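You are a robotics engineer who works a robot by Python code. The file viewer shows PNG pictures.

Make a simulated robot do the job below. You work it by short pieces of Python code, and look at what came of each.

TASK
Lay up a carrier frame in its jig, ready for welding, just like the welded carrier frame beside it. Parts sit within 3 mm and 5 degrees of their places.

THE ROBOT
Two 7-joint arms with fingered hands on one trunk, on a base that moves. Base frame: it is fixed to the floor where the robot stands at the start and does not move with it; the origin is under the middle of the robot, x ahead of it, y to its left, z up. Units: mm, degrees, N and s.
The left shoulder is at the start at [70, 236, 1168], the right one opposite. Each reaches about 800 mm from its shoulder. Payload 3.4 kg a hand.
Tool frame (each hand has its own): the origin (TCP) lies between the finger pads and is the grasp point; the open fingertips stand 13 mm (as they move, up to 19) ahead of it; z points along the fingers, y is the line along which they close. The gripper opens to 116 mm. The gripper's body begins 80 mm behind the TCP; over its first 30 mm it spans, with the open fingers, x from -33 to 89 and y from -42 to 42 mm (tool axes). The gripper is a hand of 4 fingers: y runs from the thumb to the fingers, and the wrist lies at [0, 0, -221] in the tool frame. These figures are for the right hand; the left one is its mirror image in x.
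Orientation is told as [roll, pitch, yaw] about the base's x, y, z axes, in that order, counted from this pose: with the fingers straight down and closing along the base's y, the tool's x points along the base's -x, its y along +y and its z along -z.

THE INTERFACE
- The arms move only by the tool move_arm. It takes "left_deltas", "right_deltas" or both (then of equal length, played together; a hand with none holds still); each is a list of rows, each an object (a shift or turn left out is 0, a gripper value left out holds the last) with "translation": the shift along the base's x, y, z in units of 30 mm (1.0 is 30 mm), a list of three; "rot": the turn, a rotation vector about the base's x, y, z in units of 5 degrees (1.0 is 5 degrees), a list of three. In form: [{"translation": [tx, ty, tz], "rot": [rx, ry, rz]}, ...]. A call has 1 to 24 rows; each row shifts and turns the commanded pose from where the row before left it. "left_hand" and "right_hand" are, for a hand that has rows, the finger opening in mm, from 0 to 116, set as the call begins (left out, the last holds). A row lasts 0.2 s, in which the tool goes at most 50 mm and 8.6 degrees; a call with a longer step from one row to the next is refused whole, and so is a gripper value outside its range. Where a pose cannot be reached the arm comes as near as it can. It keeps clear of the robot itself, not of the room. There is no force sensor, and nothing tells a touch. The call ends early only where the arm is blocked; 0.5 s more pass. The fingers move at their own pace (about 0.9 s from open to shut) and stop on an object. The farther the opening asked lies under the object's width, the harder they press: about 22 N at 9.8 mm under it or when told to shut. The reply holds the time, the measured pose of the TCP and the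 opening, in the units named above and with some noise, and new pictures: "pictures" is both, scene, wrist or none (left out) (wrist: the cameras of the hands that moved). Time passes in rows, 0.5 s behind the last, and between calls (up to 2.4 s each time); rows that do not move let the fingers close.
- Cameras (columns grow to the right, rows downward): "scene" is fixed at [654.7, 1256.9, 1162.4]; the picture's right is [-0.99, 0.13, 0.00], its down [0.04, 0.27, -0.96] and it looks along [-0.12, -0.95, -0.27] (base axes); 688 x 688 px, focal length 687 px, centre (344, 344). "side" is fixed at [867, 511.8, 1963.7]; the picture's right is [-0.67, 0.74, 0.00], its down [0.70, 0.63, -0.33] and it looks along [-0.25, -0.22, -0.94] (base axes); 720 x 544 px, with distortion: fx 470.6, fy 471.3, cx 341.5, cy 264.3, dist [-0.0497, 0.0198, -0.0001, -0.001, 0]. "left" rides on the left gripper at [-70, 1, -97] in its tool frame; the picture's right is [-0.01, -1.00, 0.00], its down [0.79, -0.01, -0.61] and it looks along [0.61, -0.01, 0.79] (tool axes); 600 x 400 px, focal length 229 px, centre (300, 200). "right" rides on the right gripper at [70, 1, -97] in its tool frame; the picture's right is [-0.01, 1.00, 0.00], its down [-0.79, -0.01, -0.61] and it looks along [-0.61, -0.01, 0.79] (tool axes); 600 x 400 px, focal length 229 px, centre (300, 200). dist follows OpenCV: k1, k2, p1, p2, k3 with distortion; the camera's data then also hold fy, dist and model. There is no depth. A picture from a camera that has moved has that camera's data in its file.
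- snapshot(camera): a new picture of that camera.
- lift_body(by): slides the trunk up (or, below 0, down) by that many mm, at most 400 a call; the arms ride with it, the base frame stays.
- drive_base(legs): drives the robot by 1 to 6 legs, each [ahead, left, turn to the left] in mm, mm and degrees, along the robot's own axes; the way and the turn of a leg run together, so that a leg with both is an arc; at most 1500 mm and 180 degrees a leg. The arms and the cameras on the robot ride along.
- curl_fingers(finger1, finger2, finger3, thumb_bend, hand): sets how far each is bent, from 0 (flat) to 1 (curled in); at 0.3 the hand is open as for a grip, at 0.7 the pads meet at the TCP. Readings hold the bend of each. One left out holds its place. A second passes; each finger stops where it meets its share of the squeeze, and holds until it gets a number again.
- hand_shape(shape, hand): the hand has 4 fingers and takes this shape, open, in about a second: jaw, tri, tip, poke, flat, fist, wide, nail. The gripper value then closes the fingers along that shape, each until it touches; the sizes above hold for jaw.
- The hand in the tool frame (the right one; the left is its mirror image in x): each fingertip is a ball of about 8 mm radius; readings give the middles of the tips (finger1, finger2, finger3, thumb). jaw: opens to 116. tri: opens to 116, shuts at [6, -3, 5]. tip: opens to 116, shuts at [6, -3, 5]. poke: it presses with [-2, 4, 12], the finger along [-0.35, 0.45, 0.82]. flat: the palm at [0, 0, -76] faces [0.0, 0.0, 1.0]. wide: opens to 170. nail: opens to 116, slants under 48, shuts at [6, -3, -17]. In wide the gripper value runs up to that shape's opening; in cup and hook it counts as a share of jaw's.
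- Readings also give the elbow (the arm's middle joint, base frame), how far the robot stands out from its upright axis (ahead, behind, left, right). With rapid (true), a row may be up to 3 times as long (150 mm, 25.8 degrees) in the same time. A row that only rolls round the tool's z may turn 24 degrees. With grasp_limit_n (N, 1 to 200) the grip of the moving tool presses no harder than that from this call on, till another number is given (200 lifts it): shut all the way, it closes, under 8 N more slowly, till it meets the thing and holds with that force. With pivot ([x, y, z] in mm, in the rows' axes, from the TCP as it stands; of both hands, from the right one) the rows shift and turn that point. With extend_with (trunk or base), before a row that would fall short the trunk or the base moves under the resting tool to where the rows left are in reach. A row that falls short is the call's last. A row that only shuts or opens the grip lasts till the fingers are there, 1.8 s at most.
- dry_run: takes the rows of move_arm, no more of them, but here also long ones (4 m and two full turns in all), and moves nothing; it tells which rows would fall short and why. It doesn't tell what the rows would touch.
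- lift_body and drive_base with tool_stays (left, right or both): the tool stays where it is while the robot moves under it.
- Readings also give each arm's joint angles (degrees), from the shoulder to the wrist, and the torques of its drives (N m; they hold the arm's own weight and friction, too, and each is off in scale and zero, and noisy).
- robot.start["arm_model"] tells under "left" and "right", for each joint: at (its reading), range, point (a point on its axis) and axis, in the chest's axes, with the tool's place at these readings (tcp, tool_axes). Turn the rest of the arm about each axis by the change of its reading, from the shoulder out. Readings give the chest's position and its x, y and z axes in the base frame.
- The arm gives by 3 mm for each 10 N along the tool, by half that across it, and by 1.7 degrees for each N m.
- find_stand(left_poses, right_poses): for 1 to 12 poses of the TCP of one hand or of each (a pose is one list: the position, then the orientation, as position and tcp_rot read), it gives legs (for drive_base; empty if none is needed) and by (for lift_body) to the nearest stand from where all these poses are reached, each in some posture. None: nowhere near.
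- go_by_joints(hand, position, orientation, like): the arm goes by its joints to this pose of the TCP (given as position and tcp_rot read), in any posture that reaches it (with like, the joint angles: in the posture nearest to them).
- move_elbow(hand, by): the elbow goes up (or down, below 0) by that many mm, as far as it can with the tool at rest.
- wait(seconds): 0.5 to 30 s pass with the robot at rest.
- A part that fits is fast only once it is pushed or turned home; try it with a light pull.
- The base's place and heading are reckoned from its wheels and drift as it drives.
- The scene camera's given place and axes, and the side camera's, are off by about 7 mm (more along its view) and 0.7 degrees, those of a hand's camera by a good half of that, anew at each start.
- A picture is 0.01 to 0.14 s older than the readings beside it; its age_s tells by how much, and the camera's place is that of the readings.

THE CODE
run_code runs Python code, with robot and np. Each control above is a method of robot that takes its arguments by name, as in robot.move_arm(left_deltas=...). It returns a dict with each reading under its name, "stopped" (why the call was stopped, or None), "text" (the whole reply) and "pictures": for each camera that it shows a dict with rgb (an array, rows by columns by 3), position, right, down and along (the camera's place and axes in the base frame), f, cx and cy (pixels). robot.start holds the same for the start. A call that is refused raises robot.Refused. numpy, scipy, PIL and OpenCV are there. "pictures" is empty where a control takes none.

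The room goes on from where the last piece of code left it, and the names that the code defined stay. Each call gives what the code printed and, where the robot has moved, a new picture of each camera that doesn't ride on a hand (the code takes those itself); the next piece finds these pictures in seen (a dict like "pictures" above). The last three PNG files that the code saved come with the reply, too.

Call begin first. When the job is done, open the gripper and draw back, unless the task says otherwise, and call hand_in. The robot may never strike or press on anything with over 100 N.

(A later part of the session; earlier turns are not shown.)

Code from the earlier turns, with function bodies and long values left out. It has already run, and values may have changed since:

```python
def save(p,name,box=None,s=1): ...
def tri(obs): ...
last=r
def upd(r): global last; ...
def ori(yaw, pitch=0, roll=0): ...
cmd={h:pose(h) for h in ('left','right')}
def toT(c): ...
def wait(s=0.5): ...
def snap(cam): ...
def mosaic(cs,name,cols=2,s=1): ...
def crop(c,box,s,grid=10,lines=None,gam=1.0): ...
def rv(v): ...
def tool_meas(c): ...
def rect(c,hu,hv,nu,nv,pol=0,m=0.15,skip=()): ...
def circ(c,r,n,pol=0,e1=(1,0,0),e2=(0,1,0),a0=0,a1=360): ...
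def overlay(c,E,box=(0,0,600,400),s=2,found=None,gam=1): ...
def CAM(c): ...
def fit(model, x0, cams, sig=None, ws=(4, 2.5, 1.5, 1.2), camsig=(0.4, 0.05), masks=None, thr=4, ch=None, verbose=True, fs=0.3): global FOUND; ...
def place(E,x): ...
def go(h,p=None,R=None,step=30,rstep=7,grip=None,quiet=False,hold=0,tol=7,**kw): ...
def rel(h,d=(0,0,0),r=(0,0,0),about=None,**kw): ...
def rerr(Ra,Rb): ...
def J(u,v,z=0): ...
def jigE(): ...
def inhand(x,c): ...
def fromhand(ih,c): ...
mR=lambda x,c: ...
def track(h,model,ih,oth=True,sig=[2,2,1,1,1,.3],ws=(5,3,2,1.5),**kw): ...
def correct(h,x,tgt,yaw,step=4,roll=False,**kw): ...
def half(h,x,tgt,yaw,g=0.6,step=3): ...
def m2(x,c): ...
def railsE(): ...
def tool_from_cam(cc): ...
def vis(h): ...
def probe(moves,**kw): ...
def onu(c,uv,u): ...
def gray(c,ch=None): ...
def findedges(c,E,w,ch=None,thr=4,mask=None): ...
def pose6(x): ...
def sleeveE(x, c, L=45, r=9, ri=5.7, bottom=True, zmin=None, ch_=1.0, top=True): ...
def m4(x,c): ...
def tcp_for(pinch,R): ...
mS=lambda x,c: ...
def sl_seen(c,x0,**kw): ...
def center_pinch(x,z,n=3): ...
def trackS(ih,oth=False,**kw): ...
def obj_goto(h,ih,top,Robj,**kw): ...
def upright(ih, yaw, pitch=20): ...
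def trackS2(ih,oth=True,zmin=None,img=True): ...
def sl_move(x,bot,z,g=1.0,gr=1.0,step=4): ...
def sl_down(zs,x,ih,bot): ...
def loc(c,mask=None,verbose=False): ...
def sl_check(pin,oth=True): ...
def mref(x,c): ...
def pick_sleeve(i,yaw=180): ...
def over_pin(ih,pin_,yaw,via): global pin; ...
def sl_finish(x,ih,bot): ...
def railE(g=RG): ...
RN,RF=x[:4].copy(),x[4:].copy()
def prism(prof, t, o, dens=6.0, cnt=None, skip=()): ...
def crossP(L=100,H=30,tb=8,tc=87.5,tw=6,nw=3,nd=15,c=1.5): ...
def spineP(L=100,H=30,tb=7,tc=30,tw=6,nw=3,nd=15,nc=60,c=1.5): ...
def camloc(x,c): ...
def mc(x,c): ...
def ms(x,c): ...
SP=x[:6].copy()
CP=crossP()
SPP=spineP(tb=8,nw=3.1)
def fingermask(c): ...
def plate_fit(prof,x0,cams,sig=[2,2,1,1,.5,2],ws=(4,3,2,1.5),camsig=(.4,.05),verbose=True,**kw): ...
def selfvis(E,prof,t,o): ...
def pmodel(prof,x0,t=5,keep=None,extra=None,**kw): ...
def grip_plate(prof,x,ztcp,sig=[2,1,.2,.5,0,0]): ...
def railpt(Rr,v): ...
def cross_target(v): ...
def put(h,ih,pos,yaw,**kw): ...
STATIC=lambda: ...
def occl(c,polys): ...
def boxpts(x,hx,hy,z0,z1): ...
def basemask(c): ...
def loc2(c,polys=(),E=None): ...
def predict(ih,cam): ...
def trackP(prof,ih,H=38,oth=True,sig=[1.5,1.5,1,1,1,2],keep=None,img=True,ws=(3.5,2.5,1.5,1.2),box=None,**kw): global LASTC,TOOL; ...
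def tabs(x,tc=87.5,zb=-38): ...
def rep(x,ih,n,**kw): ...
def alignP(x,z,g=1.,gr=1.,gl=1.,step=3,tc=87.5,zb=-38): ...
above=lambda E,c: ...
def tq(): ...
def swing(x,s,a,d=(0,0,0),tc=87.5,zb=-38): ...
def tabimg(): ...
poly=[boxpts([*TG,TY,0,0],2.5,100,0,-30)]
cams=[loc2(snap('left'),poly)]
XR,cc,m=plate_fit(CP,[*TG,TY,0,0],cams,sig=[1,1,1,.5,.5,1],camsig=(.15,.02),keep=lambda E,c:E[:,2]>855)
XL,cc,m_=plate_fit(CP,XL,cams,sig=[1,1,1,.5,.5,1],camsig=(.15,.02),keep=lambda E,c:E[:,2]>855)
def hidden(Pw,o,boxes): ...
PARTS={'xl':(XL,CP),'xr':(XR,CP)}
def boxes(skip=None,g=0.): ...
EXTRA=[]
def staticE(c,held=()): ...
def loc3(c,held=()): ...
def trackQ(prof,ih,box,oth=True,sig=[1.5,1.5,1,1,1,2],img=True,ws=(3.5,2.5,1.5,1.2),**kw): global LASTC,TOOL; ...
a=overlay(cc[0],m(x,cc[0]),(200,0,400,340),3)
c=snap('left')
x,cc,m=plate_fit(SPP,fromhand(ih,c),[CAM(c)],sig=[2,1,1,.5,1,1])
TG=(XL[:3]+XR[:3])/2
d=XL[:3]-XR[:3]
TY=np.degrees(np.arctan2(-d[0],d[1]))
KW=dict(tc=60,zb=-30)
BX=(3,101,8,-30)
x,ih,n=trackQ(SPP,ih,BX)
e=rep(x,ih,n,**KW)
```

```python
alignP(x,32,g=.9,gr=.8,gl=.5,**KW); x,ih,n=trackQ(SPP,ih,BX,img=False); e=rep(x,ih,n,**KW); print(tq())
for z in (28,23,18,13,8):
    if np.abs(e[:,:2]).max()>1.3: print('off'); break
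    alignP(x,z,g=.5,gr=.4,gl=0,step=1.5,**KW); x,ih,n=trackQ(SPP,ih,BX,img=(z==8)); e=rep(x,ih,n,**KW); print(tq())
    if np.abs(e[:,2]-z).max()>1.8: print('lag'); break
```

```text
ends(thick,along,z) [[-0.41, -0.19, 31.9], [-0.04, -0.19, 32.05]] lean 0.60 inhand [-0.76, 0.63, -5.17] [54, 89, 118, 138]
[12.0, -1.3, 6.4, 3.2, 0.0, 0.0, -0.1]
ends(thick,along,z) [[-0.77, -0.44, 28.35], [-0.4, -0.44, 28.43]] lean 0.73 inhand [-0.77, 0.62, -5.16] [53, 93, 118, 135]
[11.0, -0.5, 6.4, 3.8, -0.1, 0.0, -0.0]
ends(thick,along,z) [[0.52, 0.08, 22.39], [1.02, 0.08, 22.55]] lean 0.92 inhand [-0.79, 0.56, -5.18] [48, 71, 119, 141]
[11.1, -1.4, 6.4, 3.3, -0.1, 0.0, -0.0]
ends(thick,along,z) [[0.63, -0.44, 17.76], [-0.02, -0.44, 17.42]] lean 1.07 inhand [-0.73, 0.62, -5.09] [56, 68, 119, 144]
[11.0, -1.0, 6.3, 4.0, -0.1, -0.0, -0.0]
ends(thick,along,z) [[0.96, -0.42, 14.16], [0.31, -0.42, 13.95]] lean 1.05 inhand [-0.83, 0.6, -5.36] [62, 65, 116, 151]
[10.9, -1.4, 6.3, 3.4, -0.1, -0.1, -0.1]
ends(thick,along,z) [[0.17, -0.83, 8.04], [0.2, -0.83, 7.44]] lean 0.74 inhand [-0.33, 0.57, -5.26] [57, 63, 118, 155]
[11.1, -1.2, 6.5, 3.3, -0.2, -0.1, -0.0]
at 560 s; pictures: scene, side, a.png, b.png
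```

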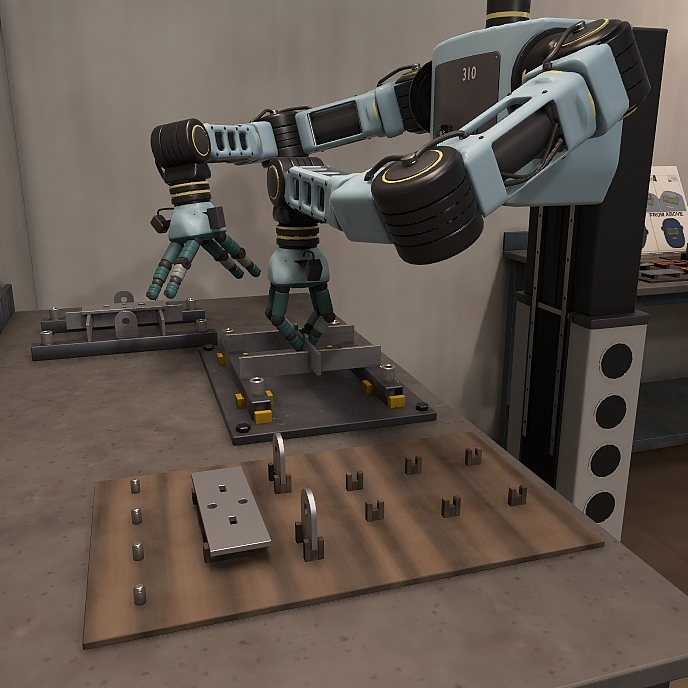

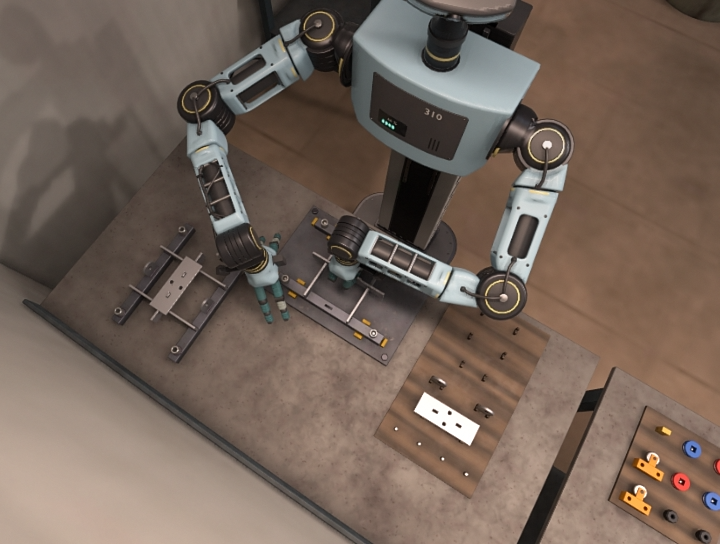

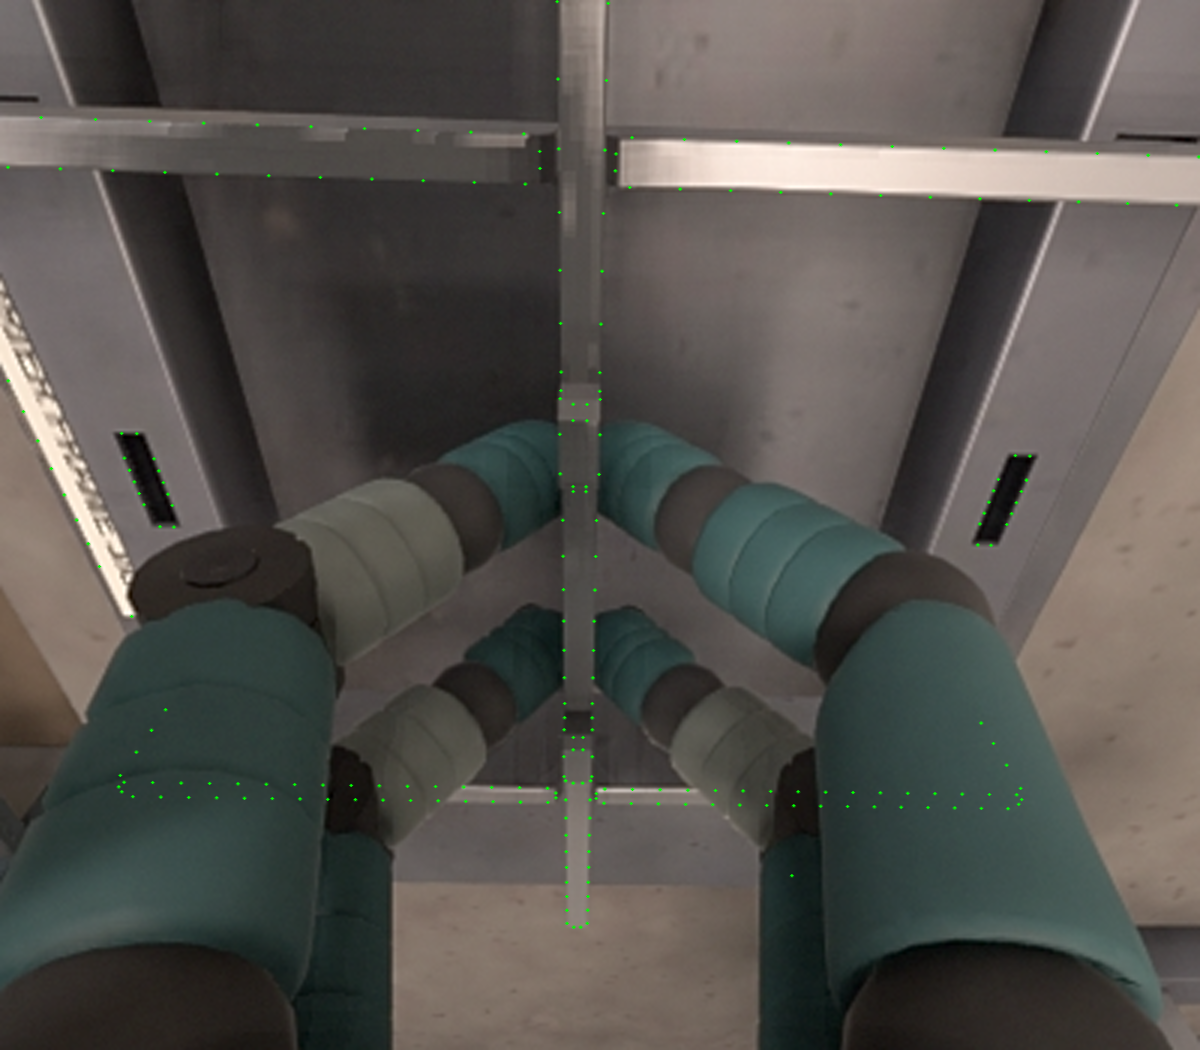

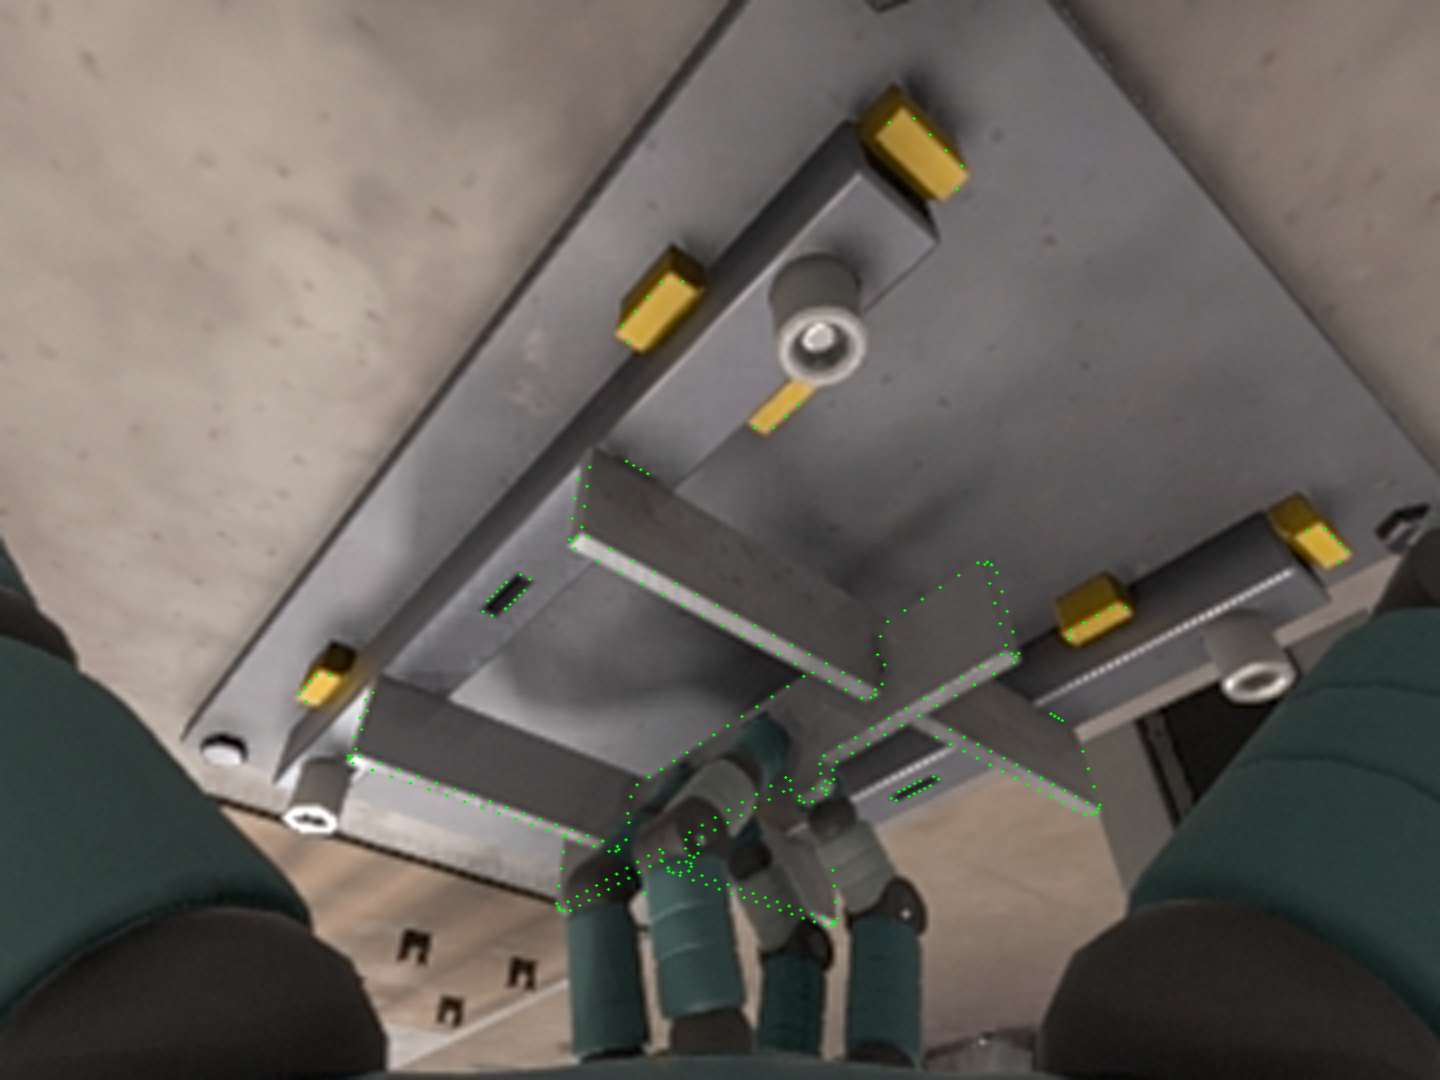

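```python
alignP(x,3.5,g=.6,gr=.4,gl=.7,step=1.5,**KW); x,ih,n=trackQ(SPP,ih,BX,img=False); e=rep(x,ih,n,**KW); print(tq())
alignP(x,-0.8,g=.5,gr=.4,gl=.5,step=1.5,**KW); x,ih,n=trackQ(SPP,ih,BX,img=False); e=rep(x,ih,n,**KW); print(tq())
assert e[:,2].max()<1
go('left',grip=9,hold=3,quiet=True); go('left',grip=26,hold=3,quiet=True)
rel('left',[0,0,25],step=5,quiet=True); rel('left',[0,0,45],step=12)
upd(robot.hand_shape(shape='wide',hand='left')); wait(0.5)
held=[([*TG,TY,0,0],*BX)]
cams=[loc3(snap('right'),held)]
go('right',[700,-20,970],ori(110,-5))
go('left',[623,250,945],ori(90,0)); cams.append(loc3(snap('left'),held))
go('left',[630,190,945],ori(0,0)); cams.append(loc3(snap('left'),held))
keep=lambda E,c:(~hidden(E[:,:3],c['position'],boxes()))
XS,cc,m=plate_fit(SPP,[*TG,TY,0,0],cams,sig=[1,1,1,.5,.5,1.5],camsig=(.15,.02),keep=keep); print(TG,TY,[k['nloc'] for k in cams])
for k,n in zip(cc,'abc'): save(overlay(k,np.vstack([m(XS,k),k['E']]),(80,0,520,320),3,gam=.75),n+'.png')
```

```text
ends(thick,along,z) [[-0.04, -0.04, 4.53], [-0.35, -0.05, 4.17]] lean 0.32 inhand [-0.63, 0.55, -5.61] [58, 60, 123, 155]
[11.3, -0.3, 6.5, 3.4, -0.1, 0.2, -0.1]
ends(thick,along,z) [[-0.17, -0.18, 0.29], [-0.01, -0.18, 0.19]] lean 0.91 inhand [-0.67, 0.41, -5.67] [57, 47, 123, 158]
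[10.0, -1.2, 5.6, 3.0, -0.1, -0.1, -0.1]
left p [622.8 187.4 948.5] rpy [-0.7 -0.7 89.9] err [-2.3 -2.1 -0. ] [ 0.1  0.3 -0.1] grip 25.8 q [64, 20, -78, 111, -113, 102, 86] stop None
right p [701.6 -21.2 969.3] rpy [  0.   -5.3 110.1] err [ 1.6 -1.2 -0.7] [0.3 0.1 0.1] grip 170.1 q [72, 56, -76, 110, 85, -89, -148] stop None
left p [620.8 248.6 944.9] rpy [ 0.   0.1 89.7] err [-2.2 -1.4 -0.1] [-0.1  0.  -0.3] grip 169.1 q [62, 33, -76, 120, -111, 100, 82] stop None
left p [627.9 187.  944.9] rpy [0.2 0.  0.1] err [-2.1 -3.  -0.1] [0.2 0.  0.1] grip 169.1 q [72, 21, -85, 110, -107, 95, -3] stop None
n [92, 94, 119] med 0.16 x [623.76, 188.39, 885.52, -0.42, 0.0, -0.01] sd [0.12, 0.13, 0.17, 0.04, 0.09, 0.19]
[623.5 188.5 885.5] -0.26828577503674605 [179, 215, 190]
at 576 s; pictures: scene, side, a.png, b.png, c.png
```

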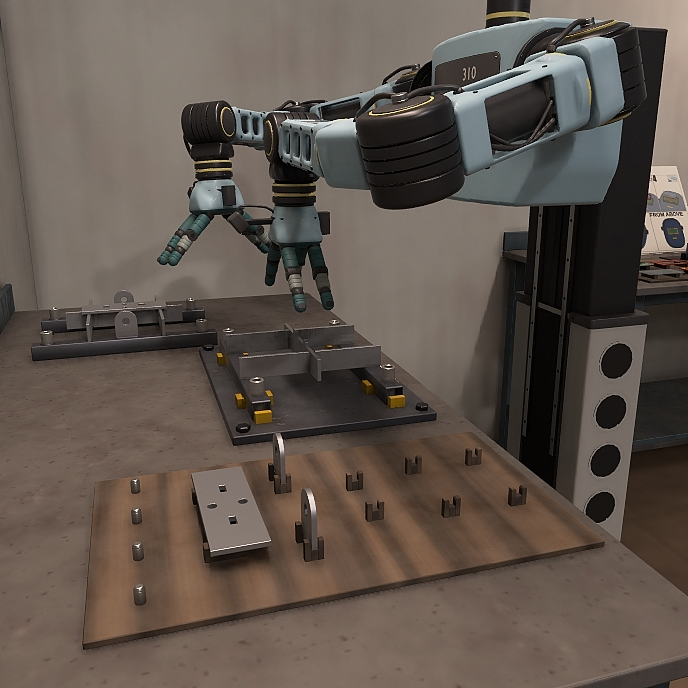

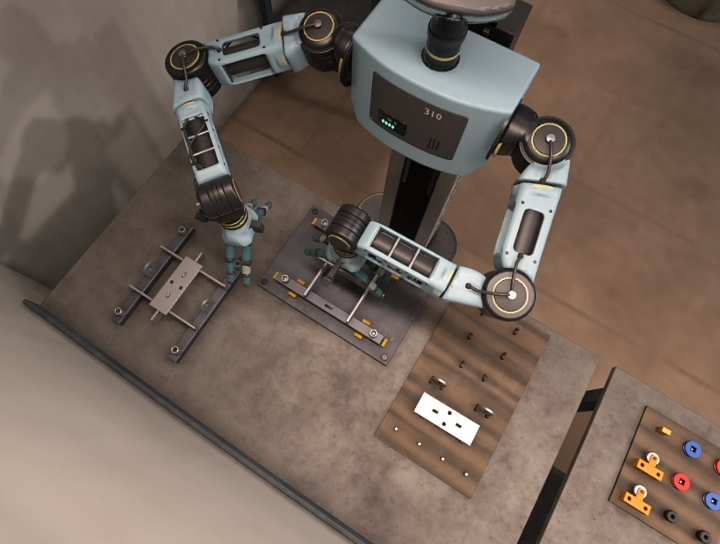

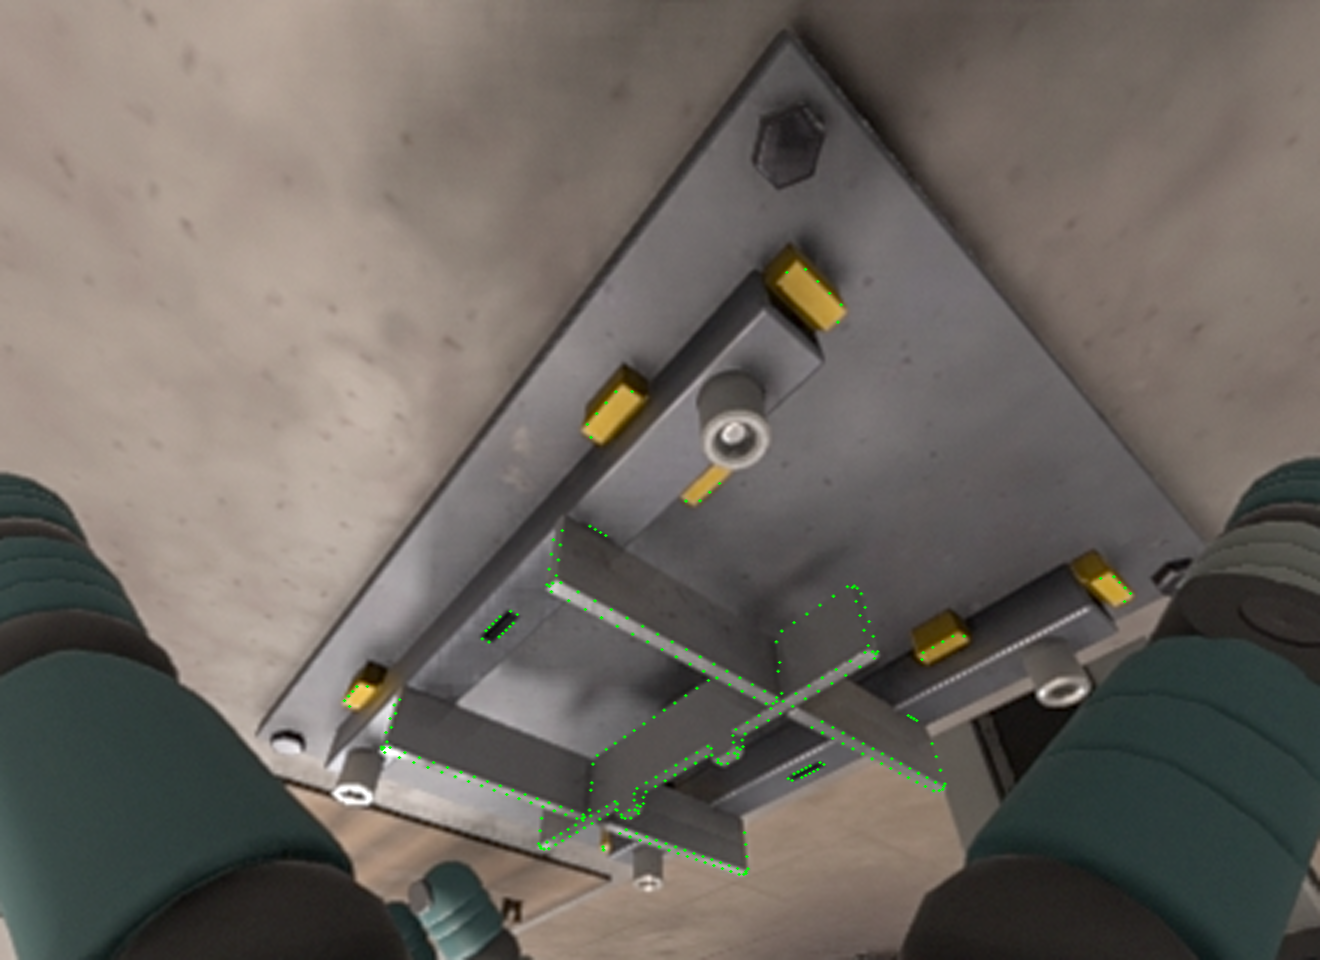

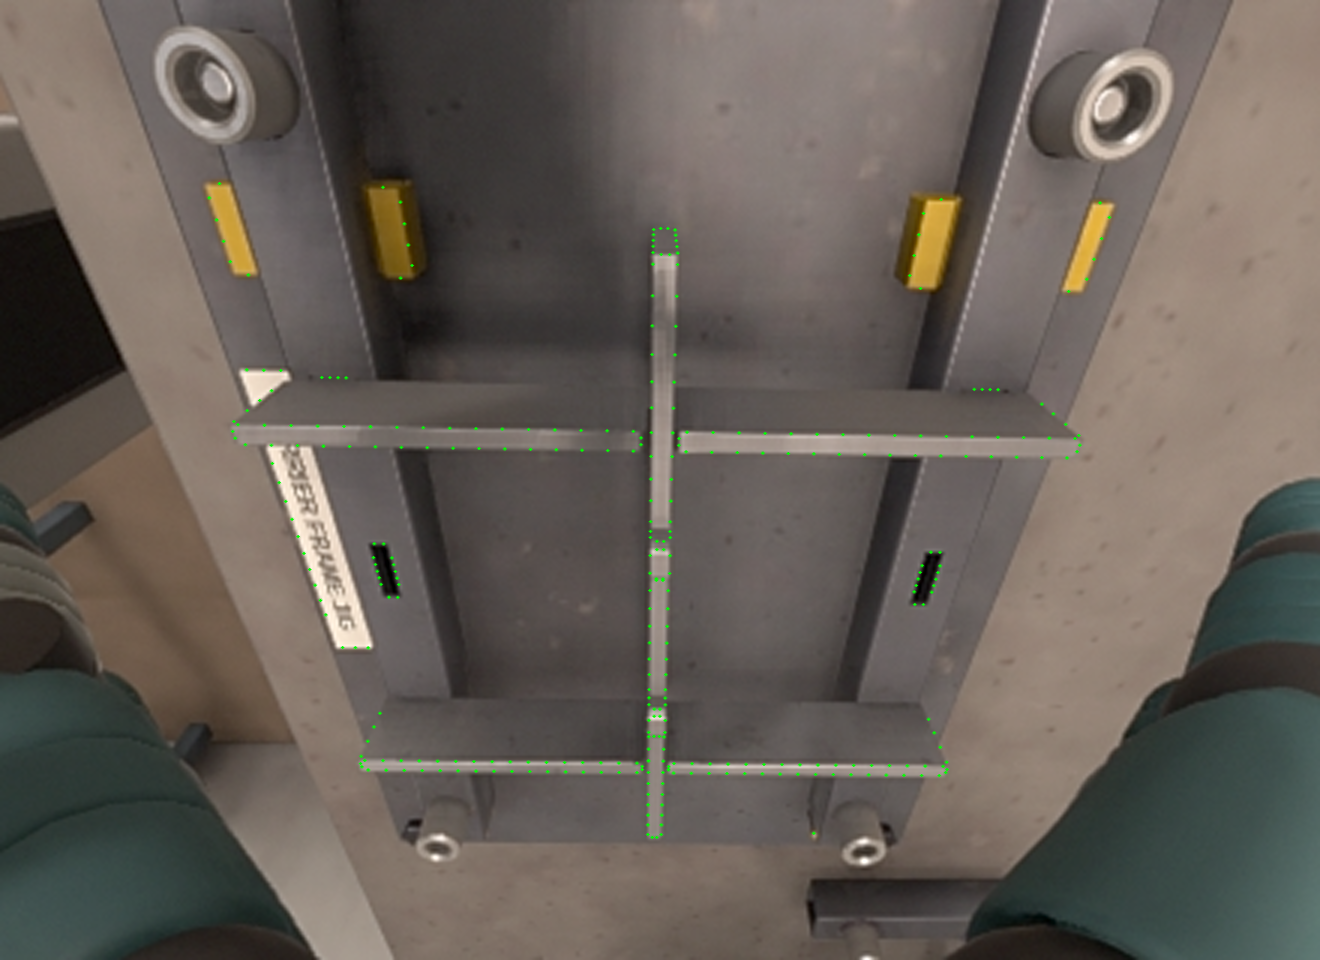

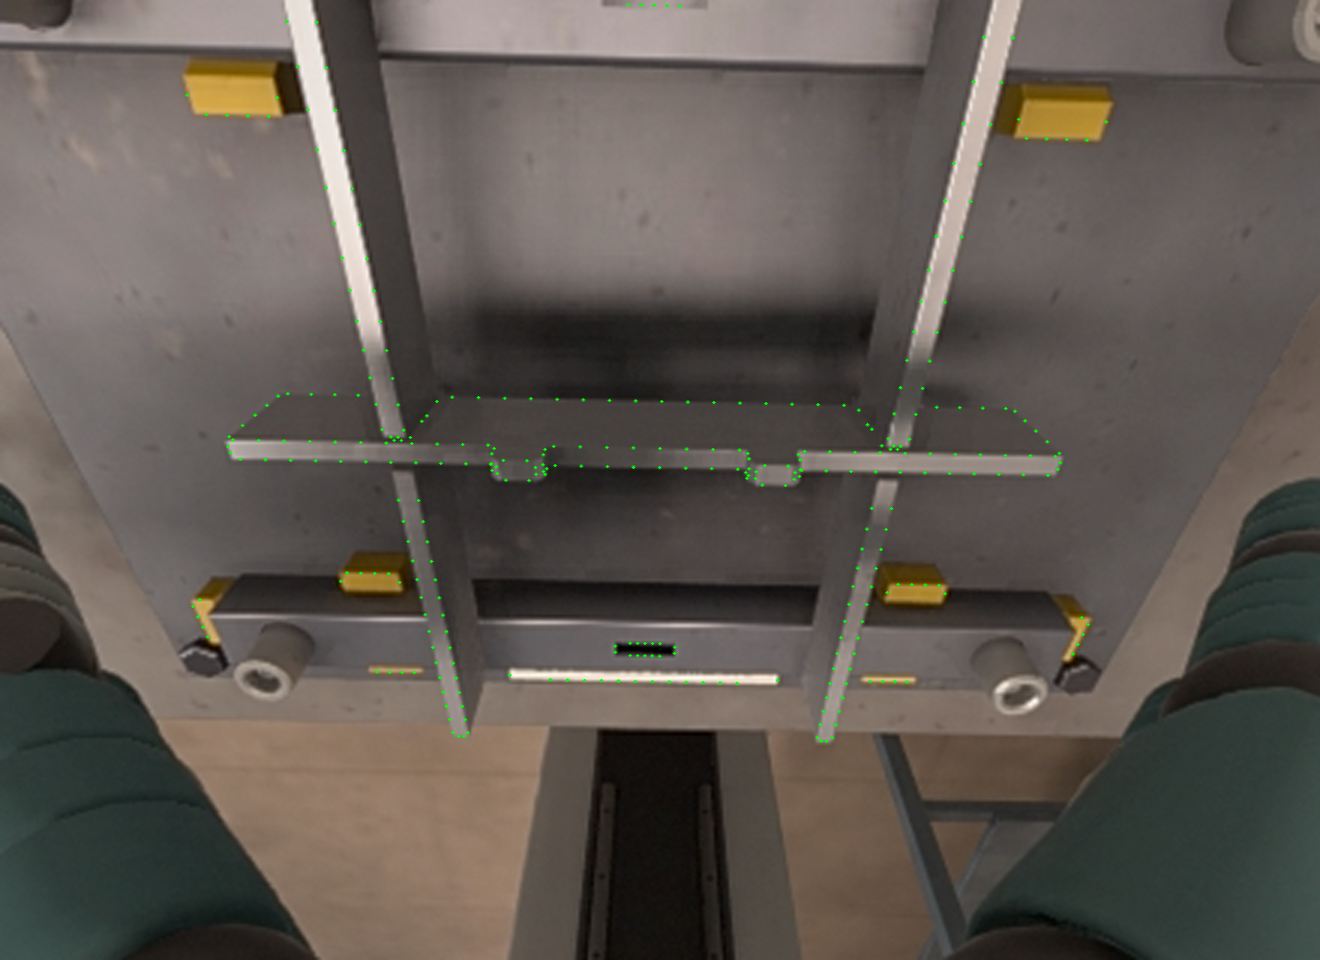

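```python
PARTS['sp']=(XS,SPP)
go('left',[680,400,970],ori(0,0))
go('left',[775,555,915],ori(0,12)); wait(); cA=snap('left')
go('left',[760,555,940],ori(60,0))
go('left',[670,555,915],ori(165,20)); wait(); cB=snap('left')
save(crop(cA,(130,20,460,260),4,gam=.75),'a.png'); save(crop(cB,(130,20,460,260),4,gam=.75),'b.png'); print(cA['id'],cB['id'])
```

```text
left p [677.1 396.6 971.4] rpy [ 0.1  0.3 -0.1] err [-2.9 -3.4  1.4] [ 0.1  0.3 -0.1] grip 169.1 q [73, 59, -78, 118, -99, 92, -32] stop None
left p [772.2 550.3 912.8] rpy [-0.2 12.4 -0.1] err [-2.8 -4.7 -2.2] [-0.2  0.4 -0.1] grip 169.1 q [72, 50, -79, 66, -96, 94, -74] stop None
left p [758.6 553.6 939.9] rpy [ 0.1  0.1 59.9] err [-1.4 -1.4 -0.1] [-0.   0.1 -0.1] grip 169.1 q [70, 64, -76, 89, -99, 85, -6] stop None
left p [669.2 554.8 913. ] rpy [  0.4  20.1 165. ] err [-0.8 -0.2 -2. ] [-0.4  0.  -0.1] grip 169.1 q [52, 95, -76, 123, -108, 49, 109] stop None
327 328
at 587 s; pictures: scene, side, a.png, b.png
```

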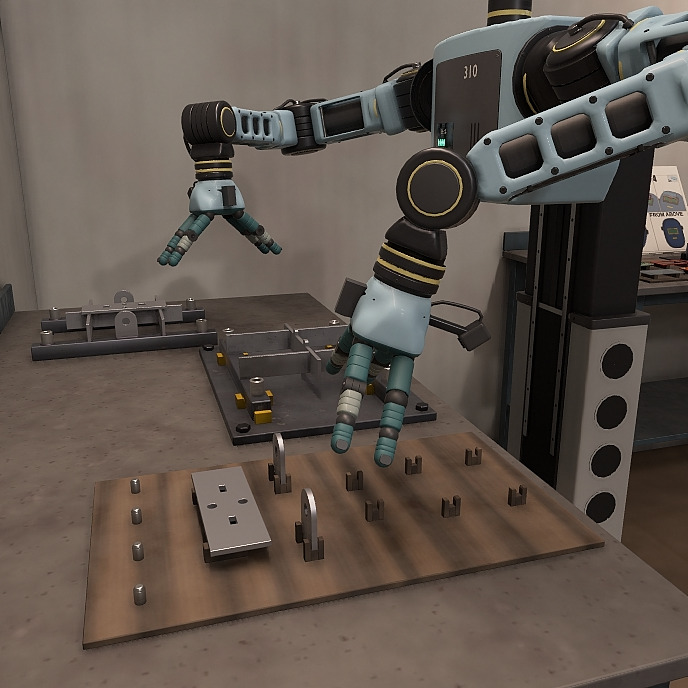

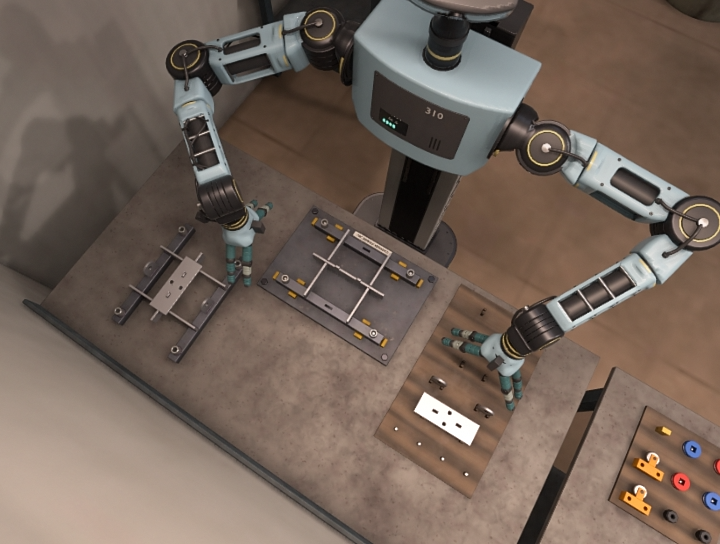

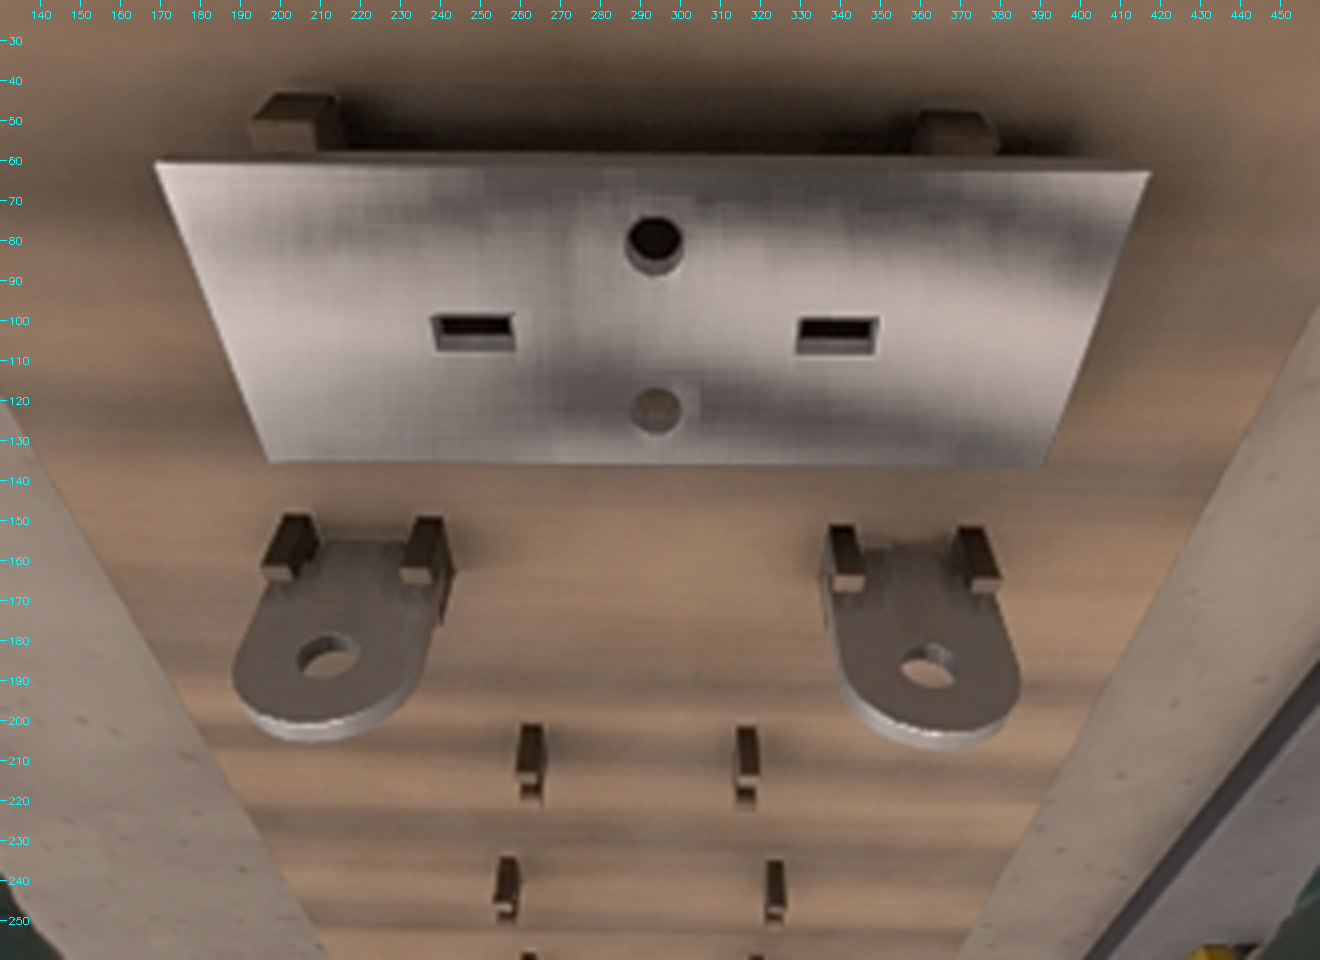

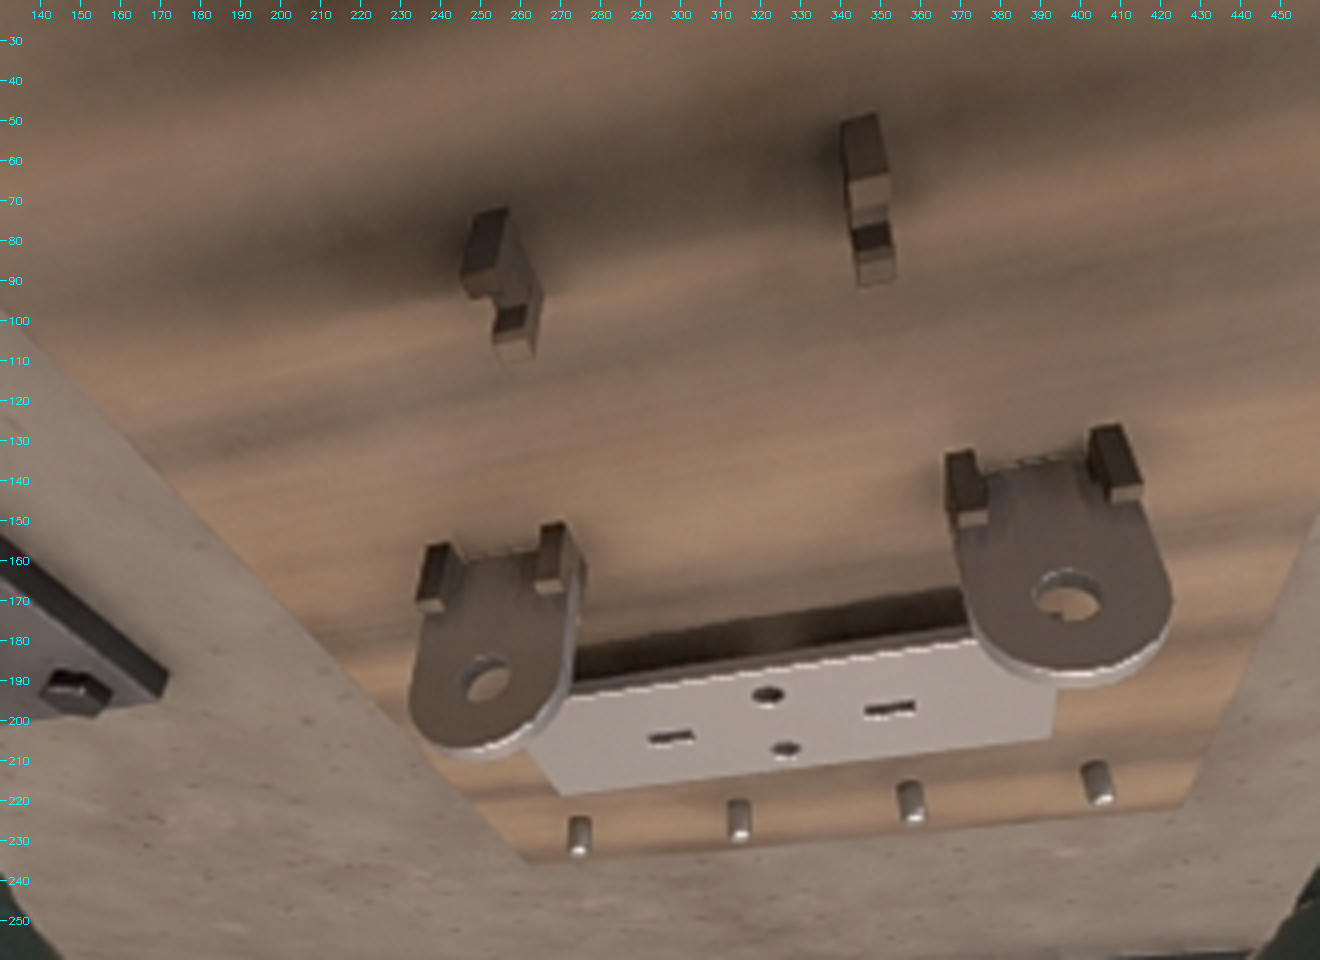

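```python
A,B=CAM(327),CAM(328)
print(tri([(A,(212,184)),(B,(396.5,168.5))]),tri([(A,(362,186.5)),(B,(251.5,189))]))
def lugP(w=18,h=27,tb=8,tw=10,c=1.5,n=10):
    # origin at the hole/arc centre
    p=[(-w,0),(-w,-h),(-tw,-h),(-tw,-h-tb+c),(-tw+c,-h-tb),(tw-c,-h-tb),(tw,-h-tb+c),(tw,-h),(w,-h)]
    return p+[(w*np.cos(a),w*np.sin(a)) for a in np.linspace(0,np.pi,n,endpoint=False)]
def holeE(o,r=6,zc=0):
    s=1 if o[0]>0 else -1
    if abs(o[0])<12: return np.zeros((0,10))
    return circ([s*2.5,0,zc],r,14,0,(0,1,0),(0,0,1))
L1=[725.7,618,862,-0.6,0,0];L2=[724.7,498,862,-0.6,0,0]
L1[:3]=tri([(A,(212,184)),(B,(396.5,168.5))])[0];L2[:3]=tri([(A,(362,186.5)),(B,(251.5,189))])[0]
def ml(x,c):
    out=[]
    for k,X0 in enumerate((L1,L2)):
        o=camloc(X0,CAMS[c['id']]); E0=np.vstack([prism(lugP(n=14),5,o),holeE(o)]); keep=(E0[:,2]>-16)|(E0[:,2]<-33)
        E=np.vstack([prism(lugP(x[12],x[13],n=14),5,o,cnt=lugP(n=14)),holeE(o,x[14],x[15])])
        out.append(place(E[keep],x[6*k:6*k+6]))
    return np.vstack(out)
cams=[A,B,CAM(34),CAM(33),CAM(35)]; CAMS={c['id']:c for c in cams}
x,cc=fit(ml,np.r_[L1,L2,18,27,6,0],cams,sig=[2,2,2,2,1,2]*2+[2,3,1,2],ch='mix',ws=(3,2,1.5,1.2)); L1,L2=x[:6].copy(),x[6:12].copy(); print(x[12:])
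mosaic([overlay(cc[0],ml(x,cc[0]),(180,140,400,215),6,gam=.7),overlay(cc[1],ml(x,cc[1]),(220,115,440,215),6,gam=.7)],'a.png',cols=1)
def deckE(o,hl=72,hw=25,sc=30,sl=6.5,sw=3,hu=15,hr=4.3,t=5):
    E=[rect([0,0,0],hw,hl,6,16,0,0.06)]
    for s in(-1,1):
        E+=[rect([0,s*sc,0],sw,sl,2,3,-1,0.25),circ([s*hu,0,0],hr,10,-1)]
    return np.vstack(E)
x,cc=fit(lambda x,c:place(deckE(0,*x[6:]),x),[786.2,553,843.7,-0.1,0,0,72,25,30,6.5,3,15,4.3],[A,B,CAM(32),CAM(33),CAM(34)],sig=[2,2,2,1,.3,.3,2,1,1,1,1,1,1],ch='mix',ws=(3,2,1.5,1.2)); DK=x[:6].copy(); DG=x[6:].copy()
save(overlay(cc[0],place(deckE(0,*DG),DK),(150,40,430,150),5),'b.png')
```

```text
(array([727.8, 619.2, 860.6]), [0.5, 0.6]) (array([726. , 497.8, 860.6]), [0.3, 0.3])
n [135, 133, 138, 138, 137] med 0.14 x [727.31, 618.15, 862.63, -0.56, 0.38, -0.02, 726.12, 498.24, 862.74, -0.66, -0.04, -0.09, 17.95, 27.83, 5.68, 0.44] sd [0.21, 0.21, 0.32, 0.19, 0.54, 0.19, 0.21, 0.24, 0.32, 0.2, 0.6, 0.2, 0.06, 0.25, 0.07, 0.15]
[18.  27.8  5.7  0.4]
n [84, 75, 84, 84, 78] med 0.12 x [786.49, 553.24, 843.98, 0.18, -0.07, -0.25, 71.96, 24.93, 30.03, 6.53, 3.06, 14.03, 4.25] sd [0.21, 0.23, 0.34, 0.06, 0.1, 0.17, 0.14, 0.06, 0.1, 0.09, 0.08, 0.09, 0.06]
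at 587 s; pictures: a.png, b.png
```

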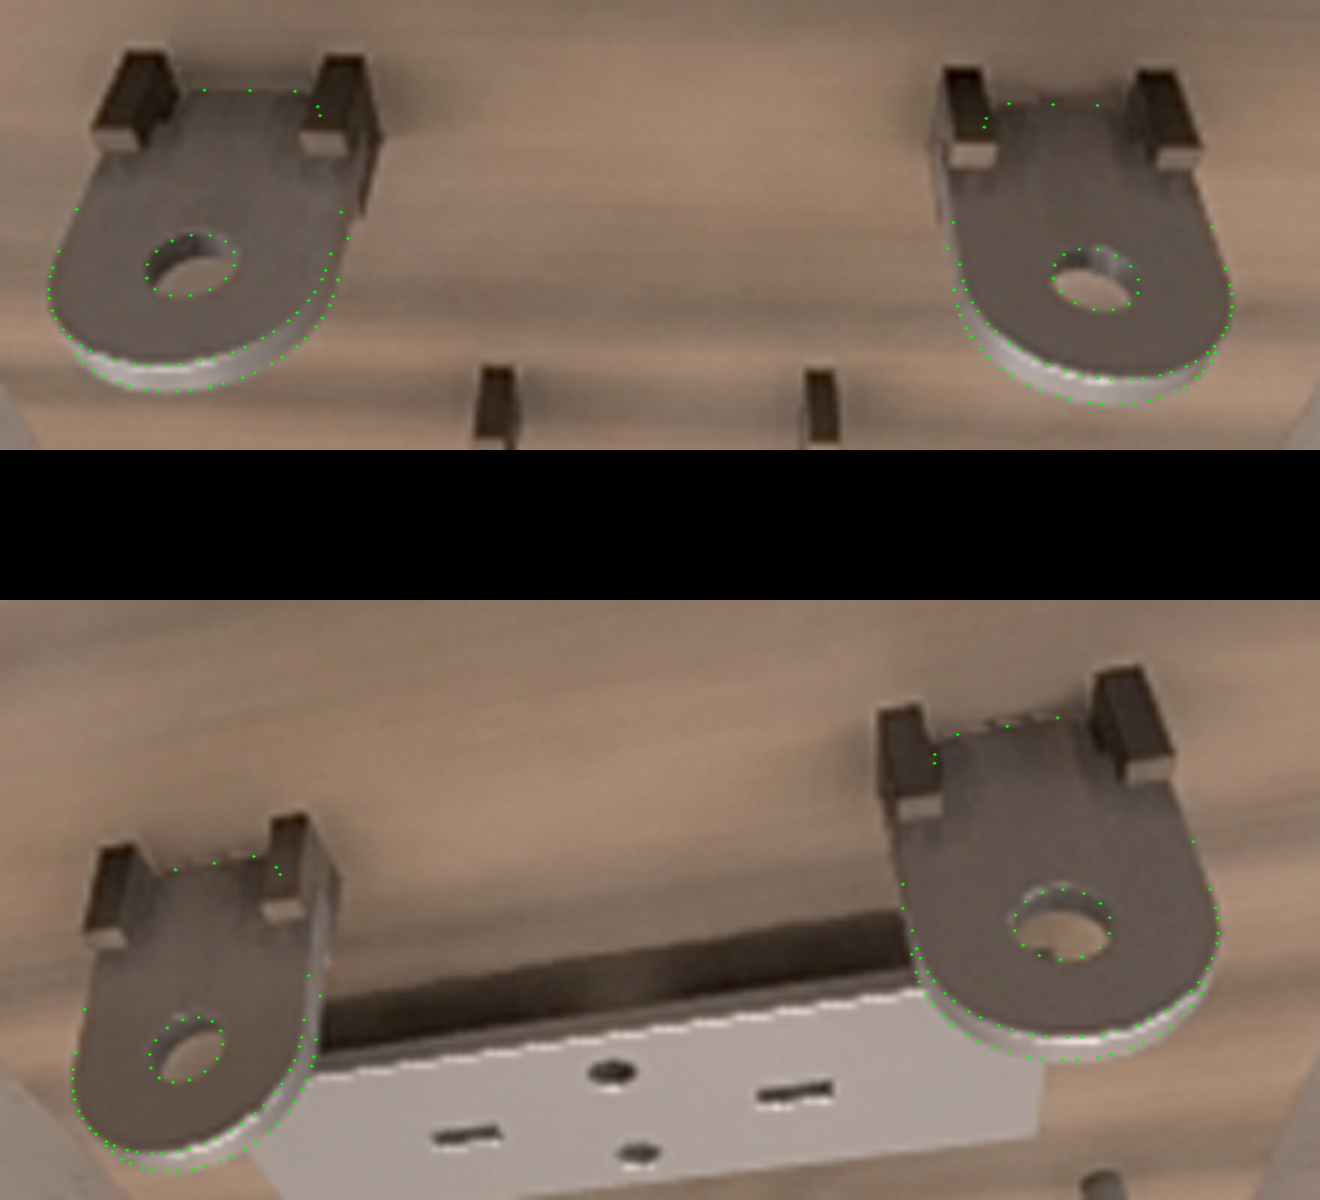

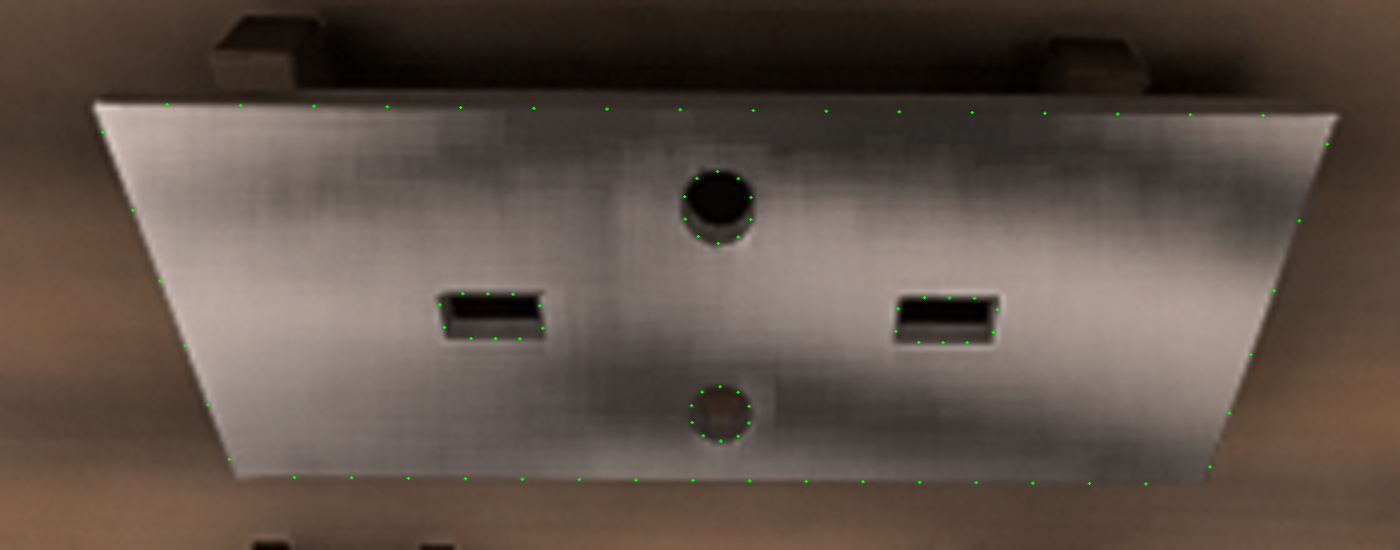

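```python
LP_=lugP(18,28,n=12)
def tabs(x,tc=87.5,zb=-38):
    R,t=pose6(x); Rt=rv([0,0,TY]); out=[]
    for s in(-1,1): out.append(Rt.T@(t+R@[0,s*tc,zb]-(TG+Rt@[0,s*tc,ZR])))
    return np.array(out)
cmd['left']=(cmd['left'][0]+[-1.3,-1.3,-0.8],cmd['left'][1])
go('left',[700,520,950],ori(89.4))
upd(robot.hand_shape(shape='jaw',hand='left'))
def lug_approach(L):
    go('left',[L[0],L[1],925],ori(89.4),grip=26,step=15); wait(0.7)
    go('left',[L[0],L[1],900],ori(89.4),step=10)
    keep=lambda E,c:E[:,2]>846
    c=snap('left'); x,cc,m=plate_fit(LP_,[L[0],L[1],862.7,-0.6,0,0],[CAM(c)],sig=[2,1.5,.2,.3,0,0],keep=keep); p,R=tool_meas(c)
    rel('left',[x[0]-p[0],x[1]-p[1],874-p[2]],rerr(ori(89.4),R),step=8,quiet=True)
    for k in range(5):
        c=snap('left'); x,cc,m=plate_fit(LP_,[x[0],x[1],862.7,-0.6,0,0],[CAM(c)],sig=[2,1.5,.2,.3,0,0],keep=keep,verbose=False); p,R=tool_meas(c); d=np.r_[x[:2],863]-p; print('err',np.round(-d,2).tolist(),x[:2])
        if abs(d[0])<0.7 and abs(d[1])<0.7 and abs(d[2])<1.2: break
        rel('left',d*[.8,.8,1 if k==0 else .7],step=5,quiet=True)
    return x,cc,m
x,cc,m=lug_approach(L2)
save(overlay(cc[0],m(x,cc[0]),(200,50,400,300),4,gam=.75),'a.png')
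```

```text
left p [699.8 521.6 949.2] rpy [ 0.2  0.3 89.8] err [-0.2  1.6 -0.8] [-0.3  0.2  0.4] grip 169.1 q [64, 72, -72, 108, -99, 86, 35] stop None
left p [726.1 498.  926.1] rpy [ 0.2  0.2 89.7] err [-0.  -0.3  1.1] [-0.2  0.2  0.3] grip 43.9 q [63, 64, -73, 101, -102, 85, 36] stop None
left p [725.5 499.2 900. ] rpy [ 0.2  0.2 89.8] err [-0.6  1.   0. ] [-0.2  0.2  0.4] grip 26.5 q [61, 63, -74, 99, -104, 82, 35] stop None
n [46] med 0.12 x [725.84, 499.14, 862.68, -0.59, 0.0, 0.0] sd [0.41, 0.68, 0.2, 0.2, 0.0, 0.0]
err [0.32, -0.24, 11.09] [726.4 499.3]
err [-0.07, -0.69, 0.7] [725.9 499.5]
at 597 s; pictures: scene, side, a.png
```

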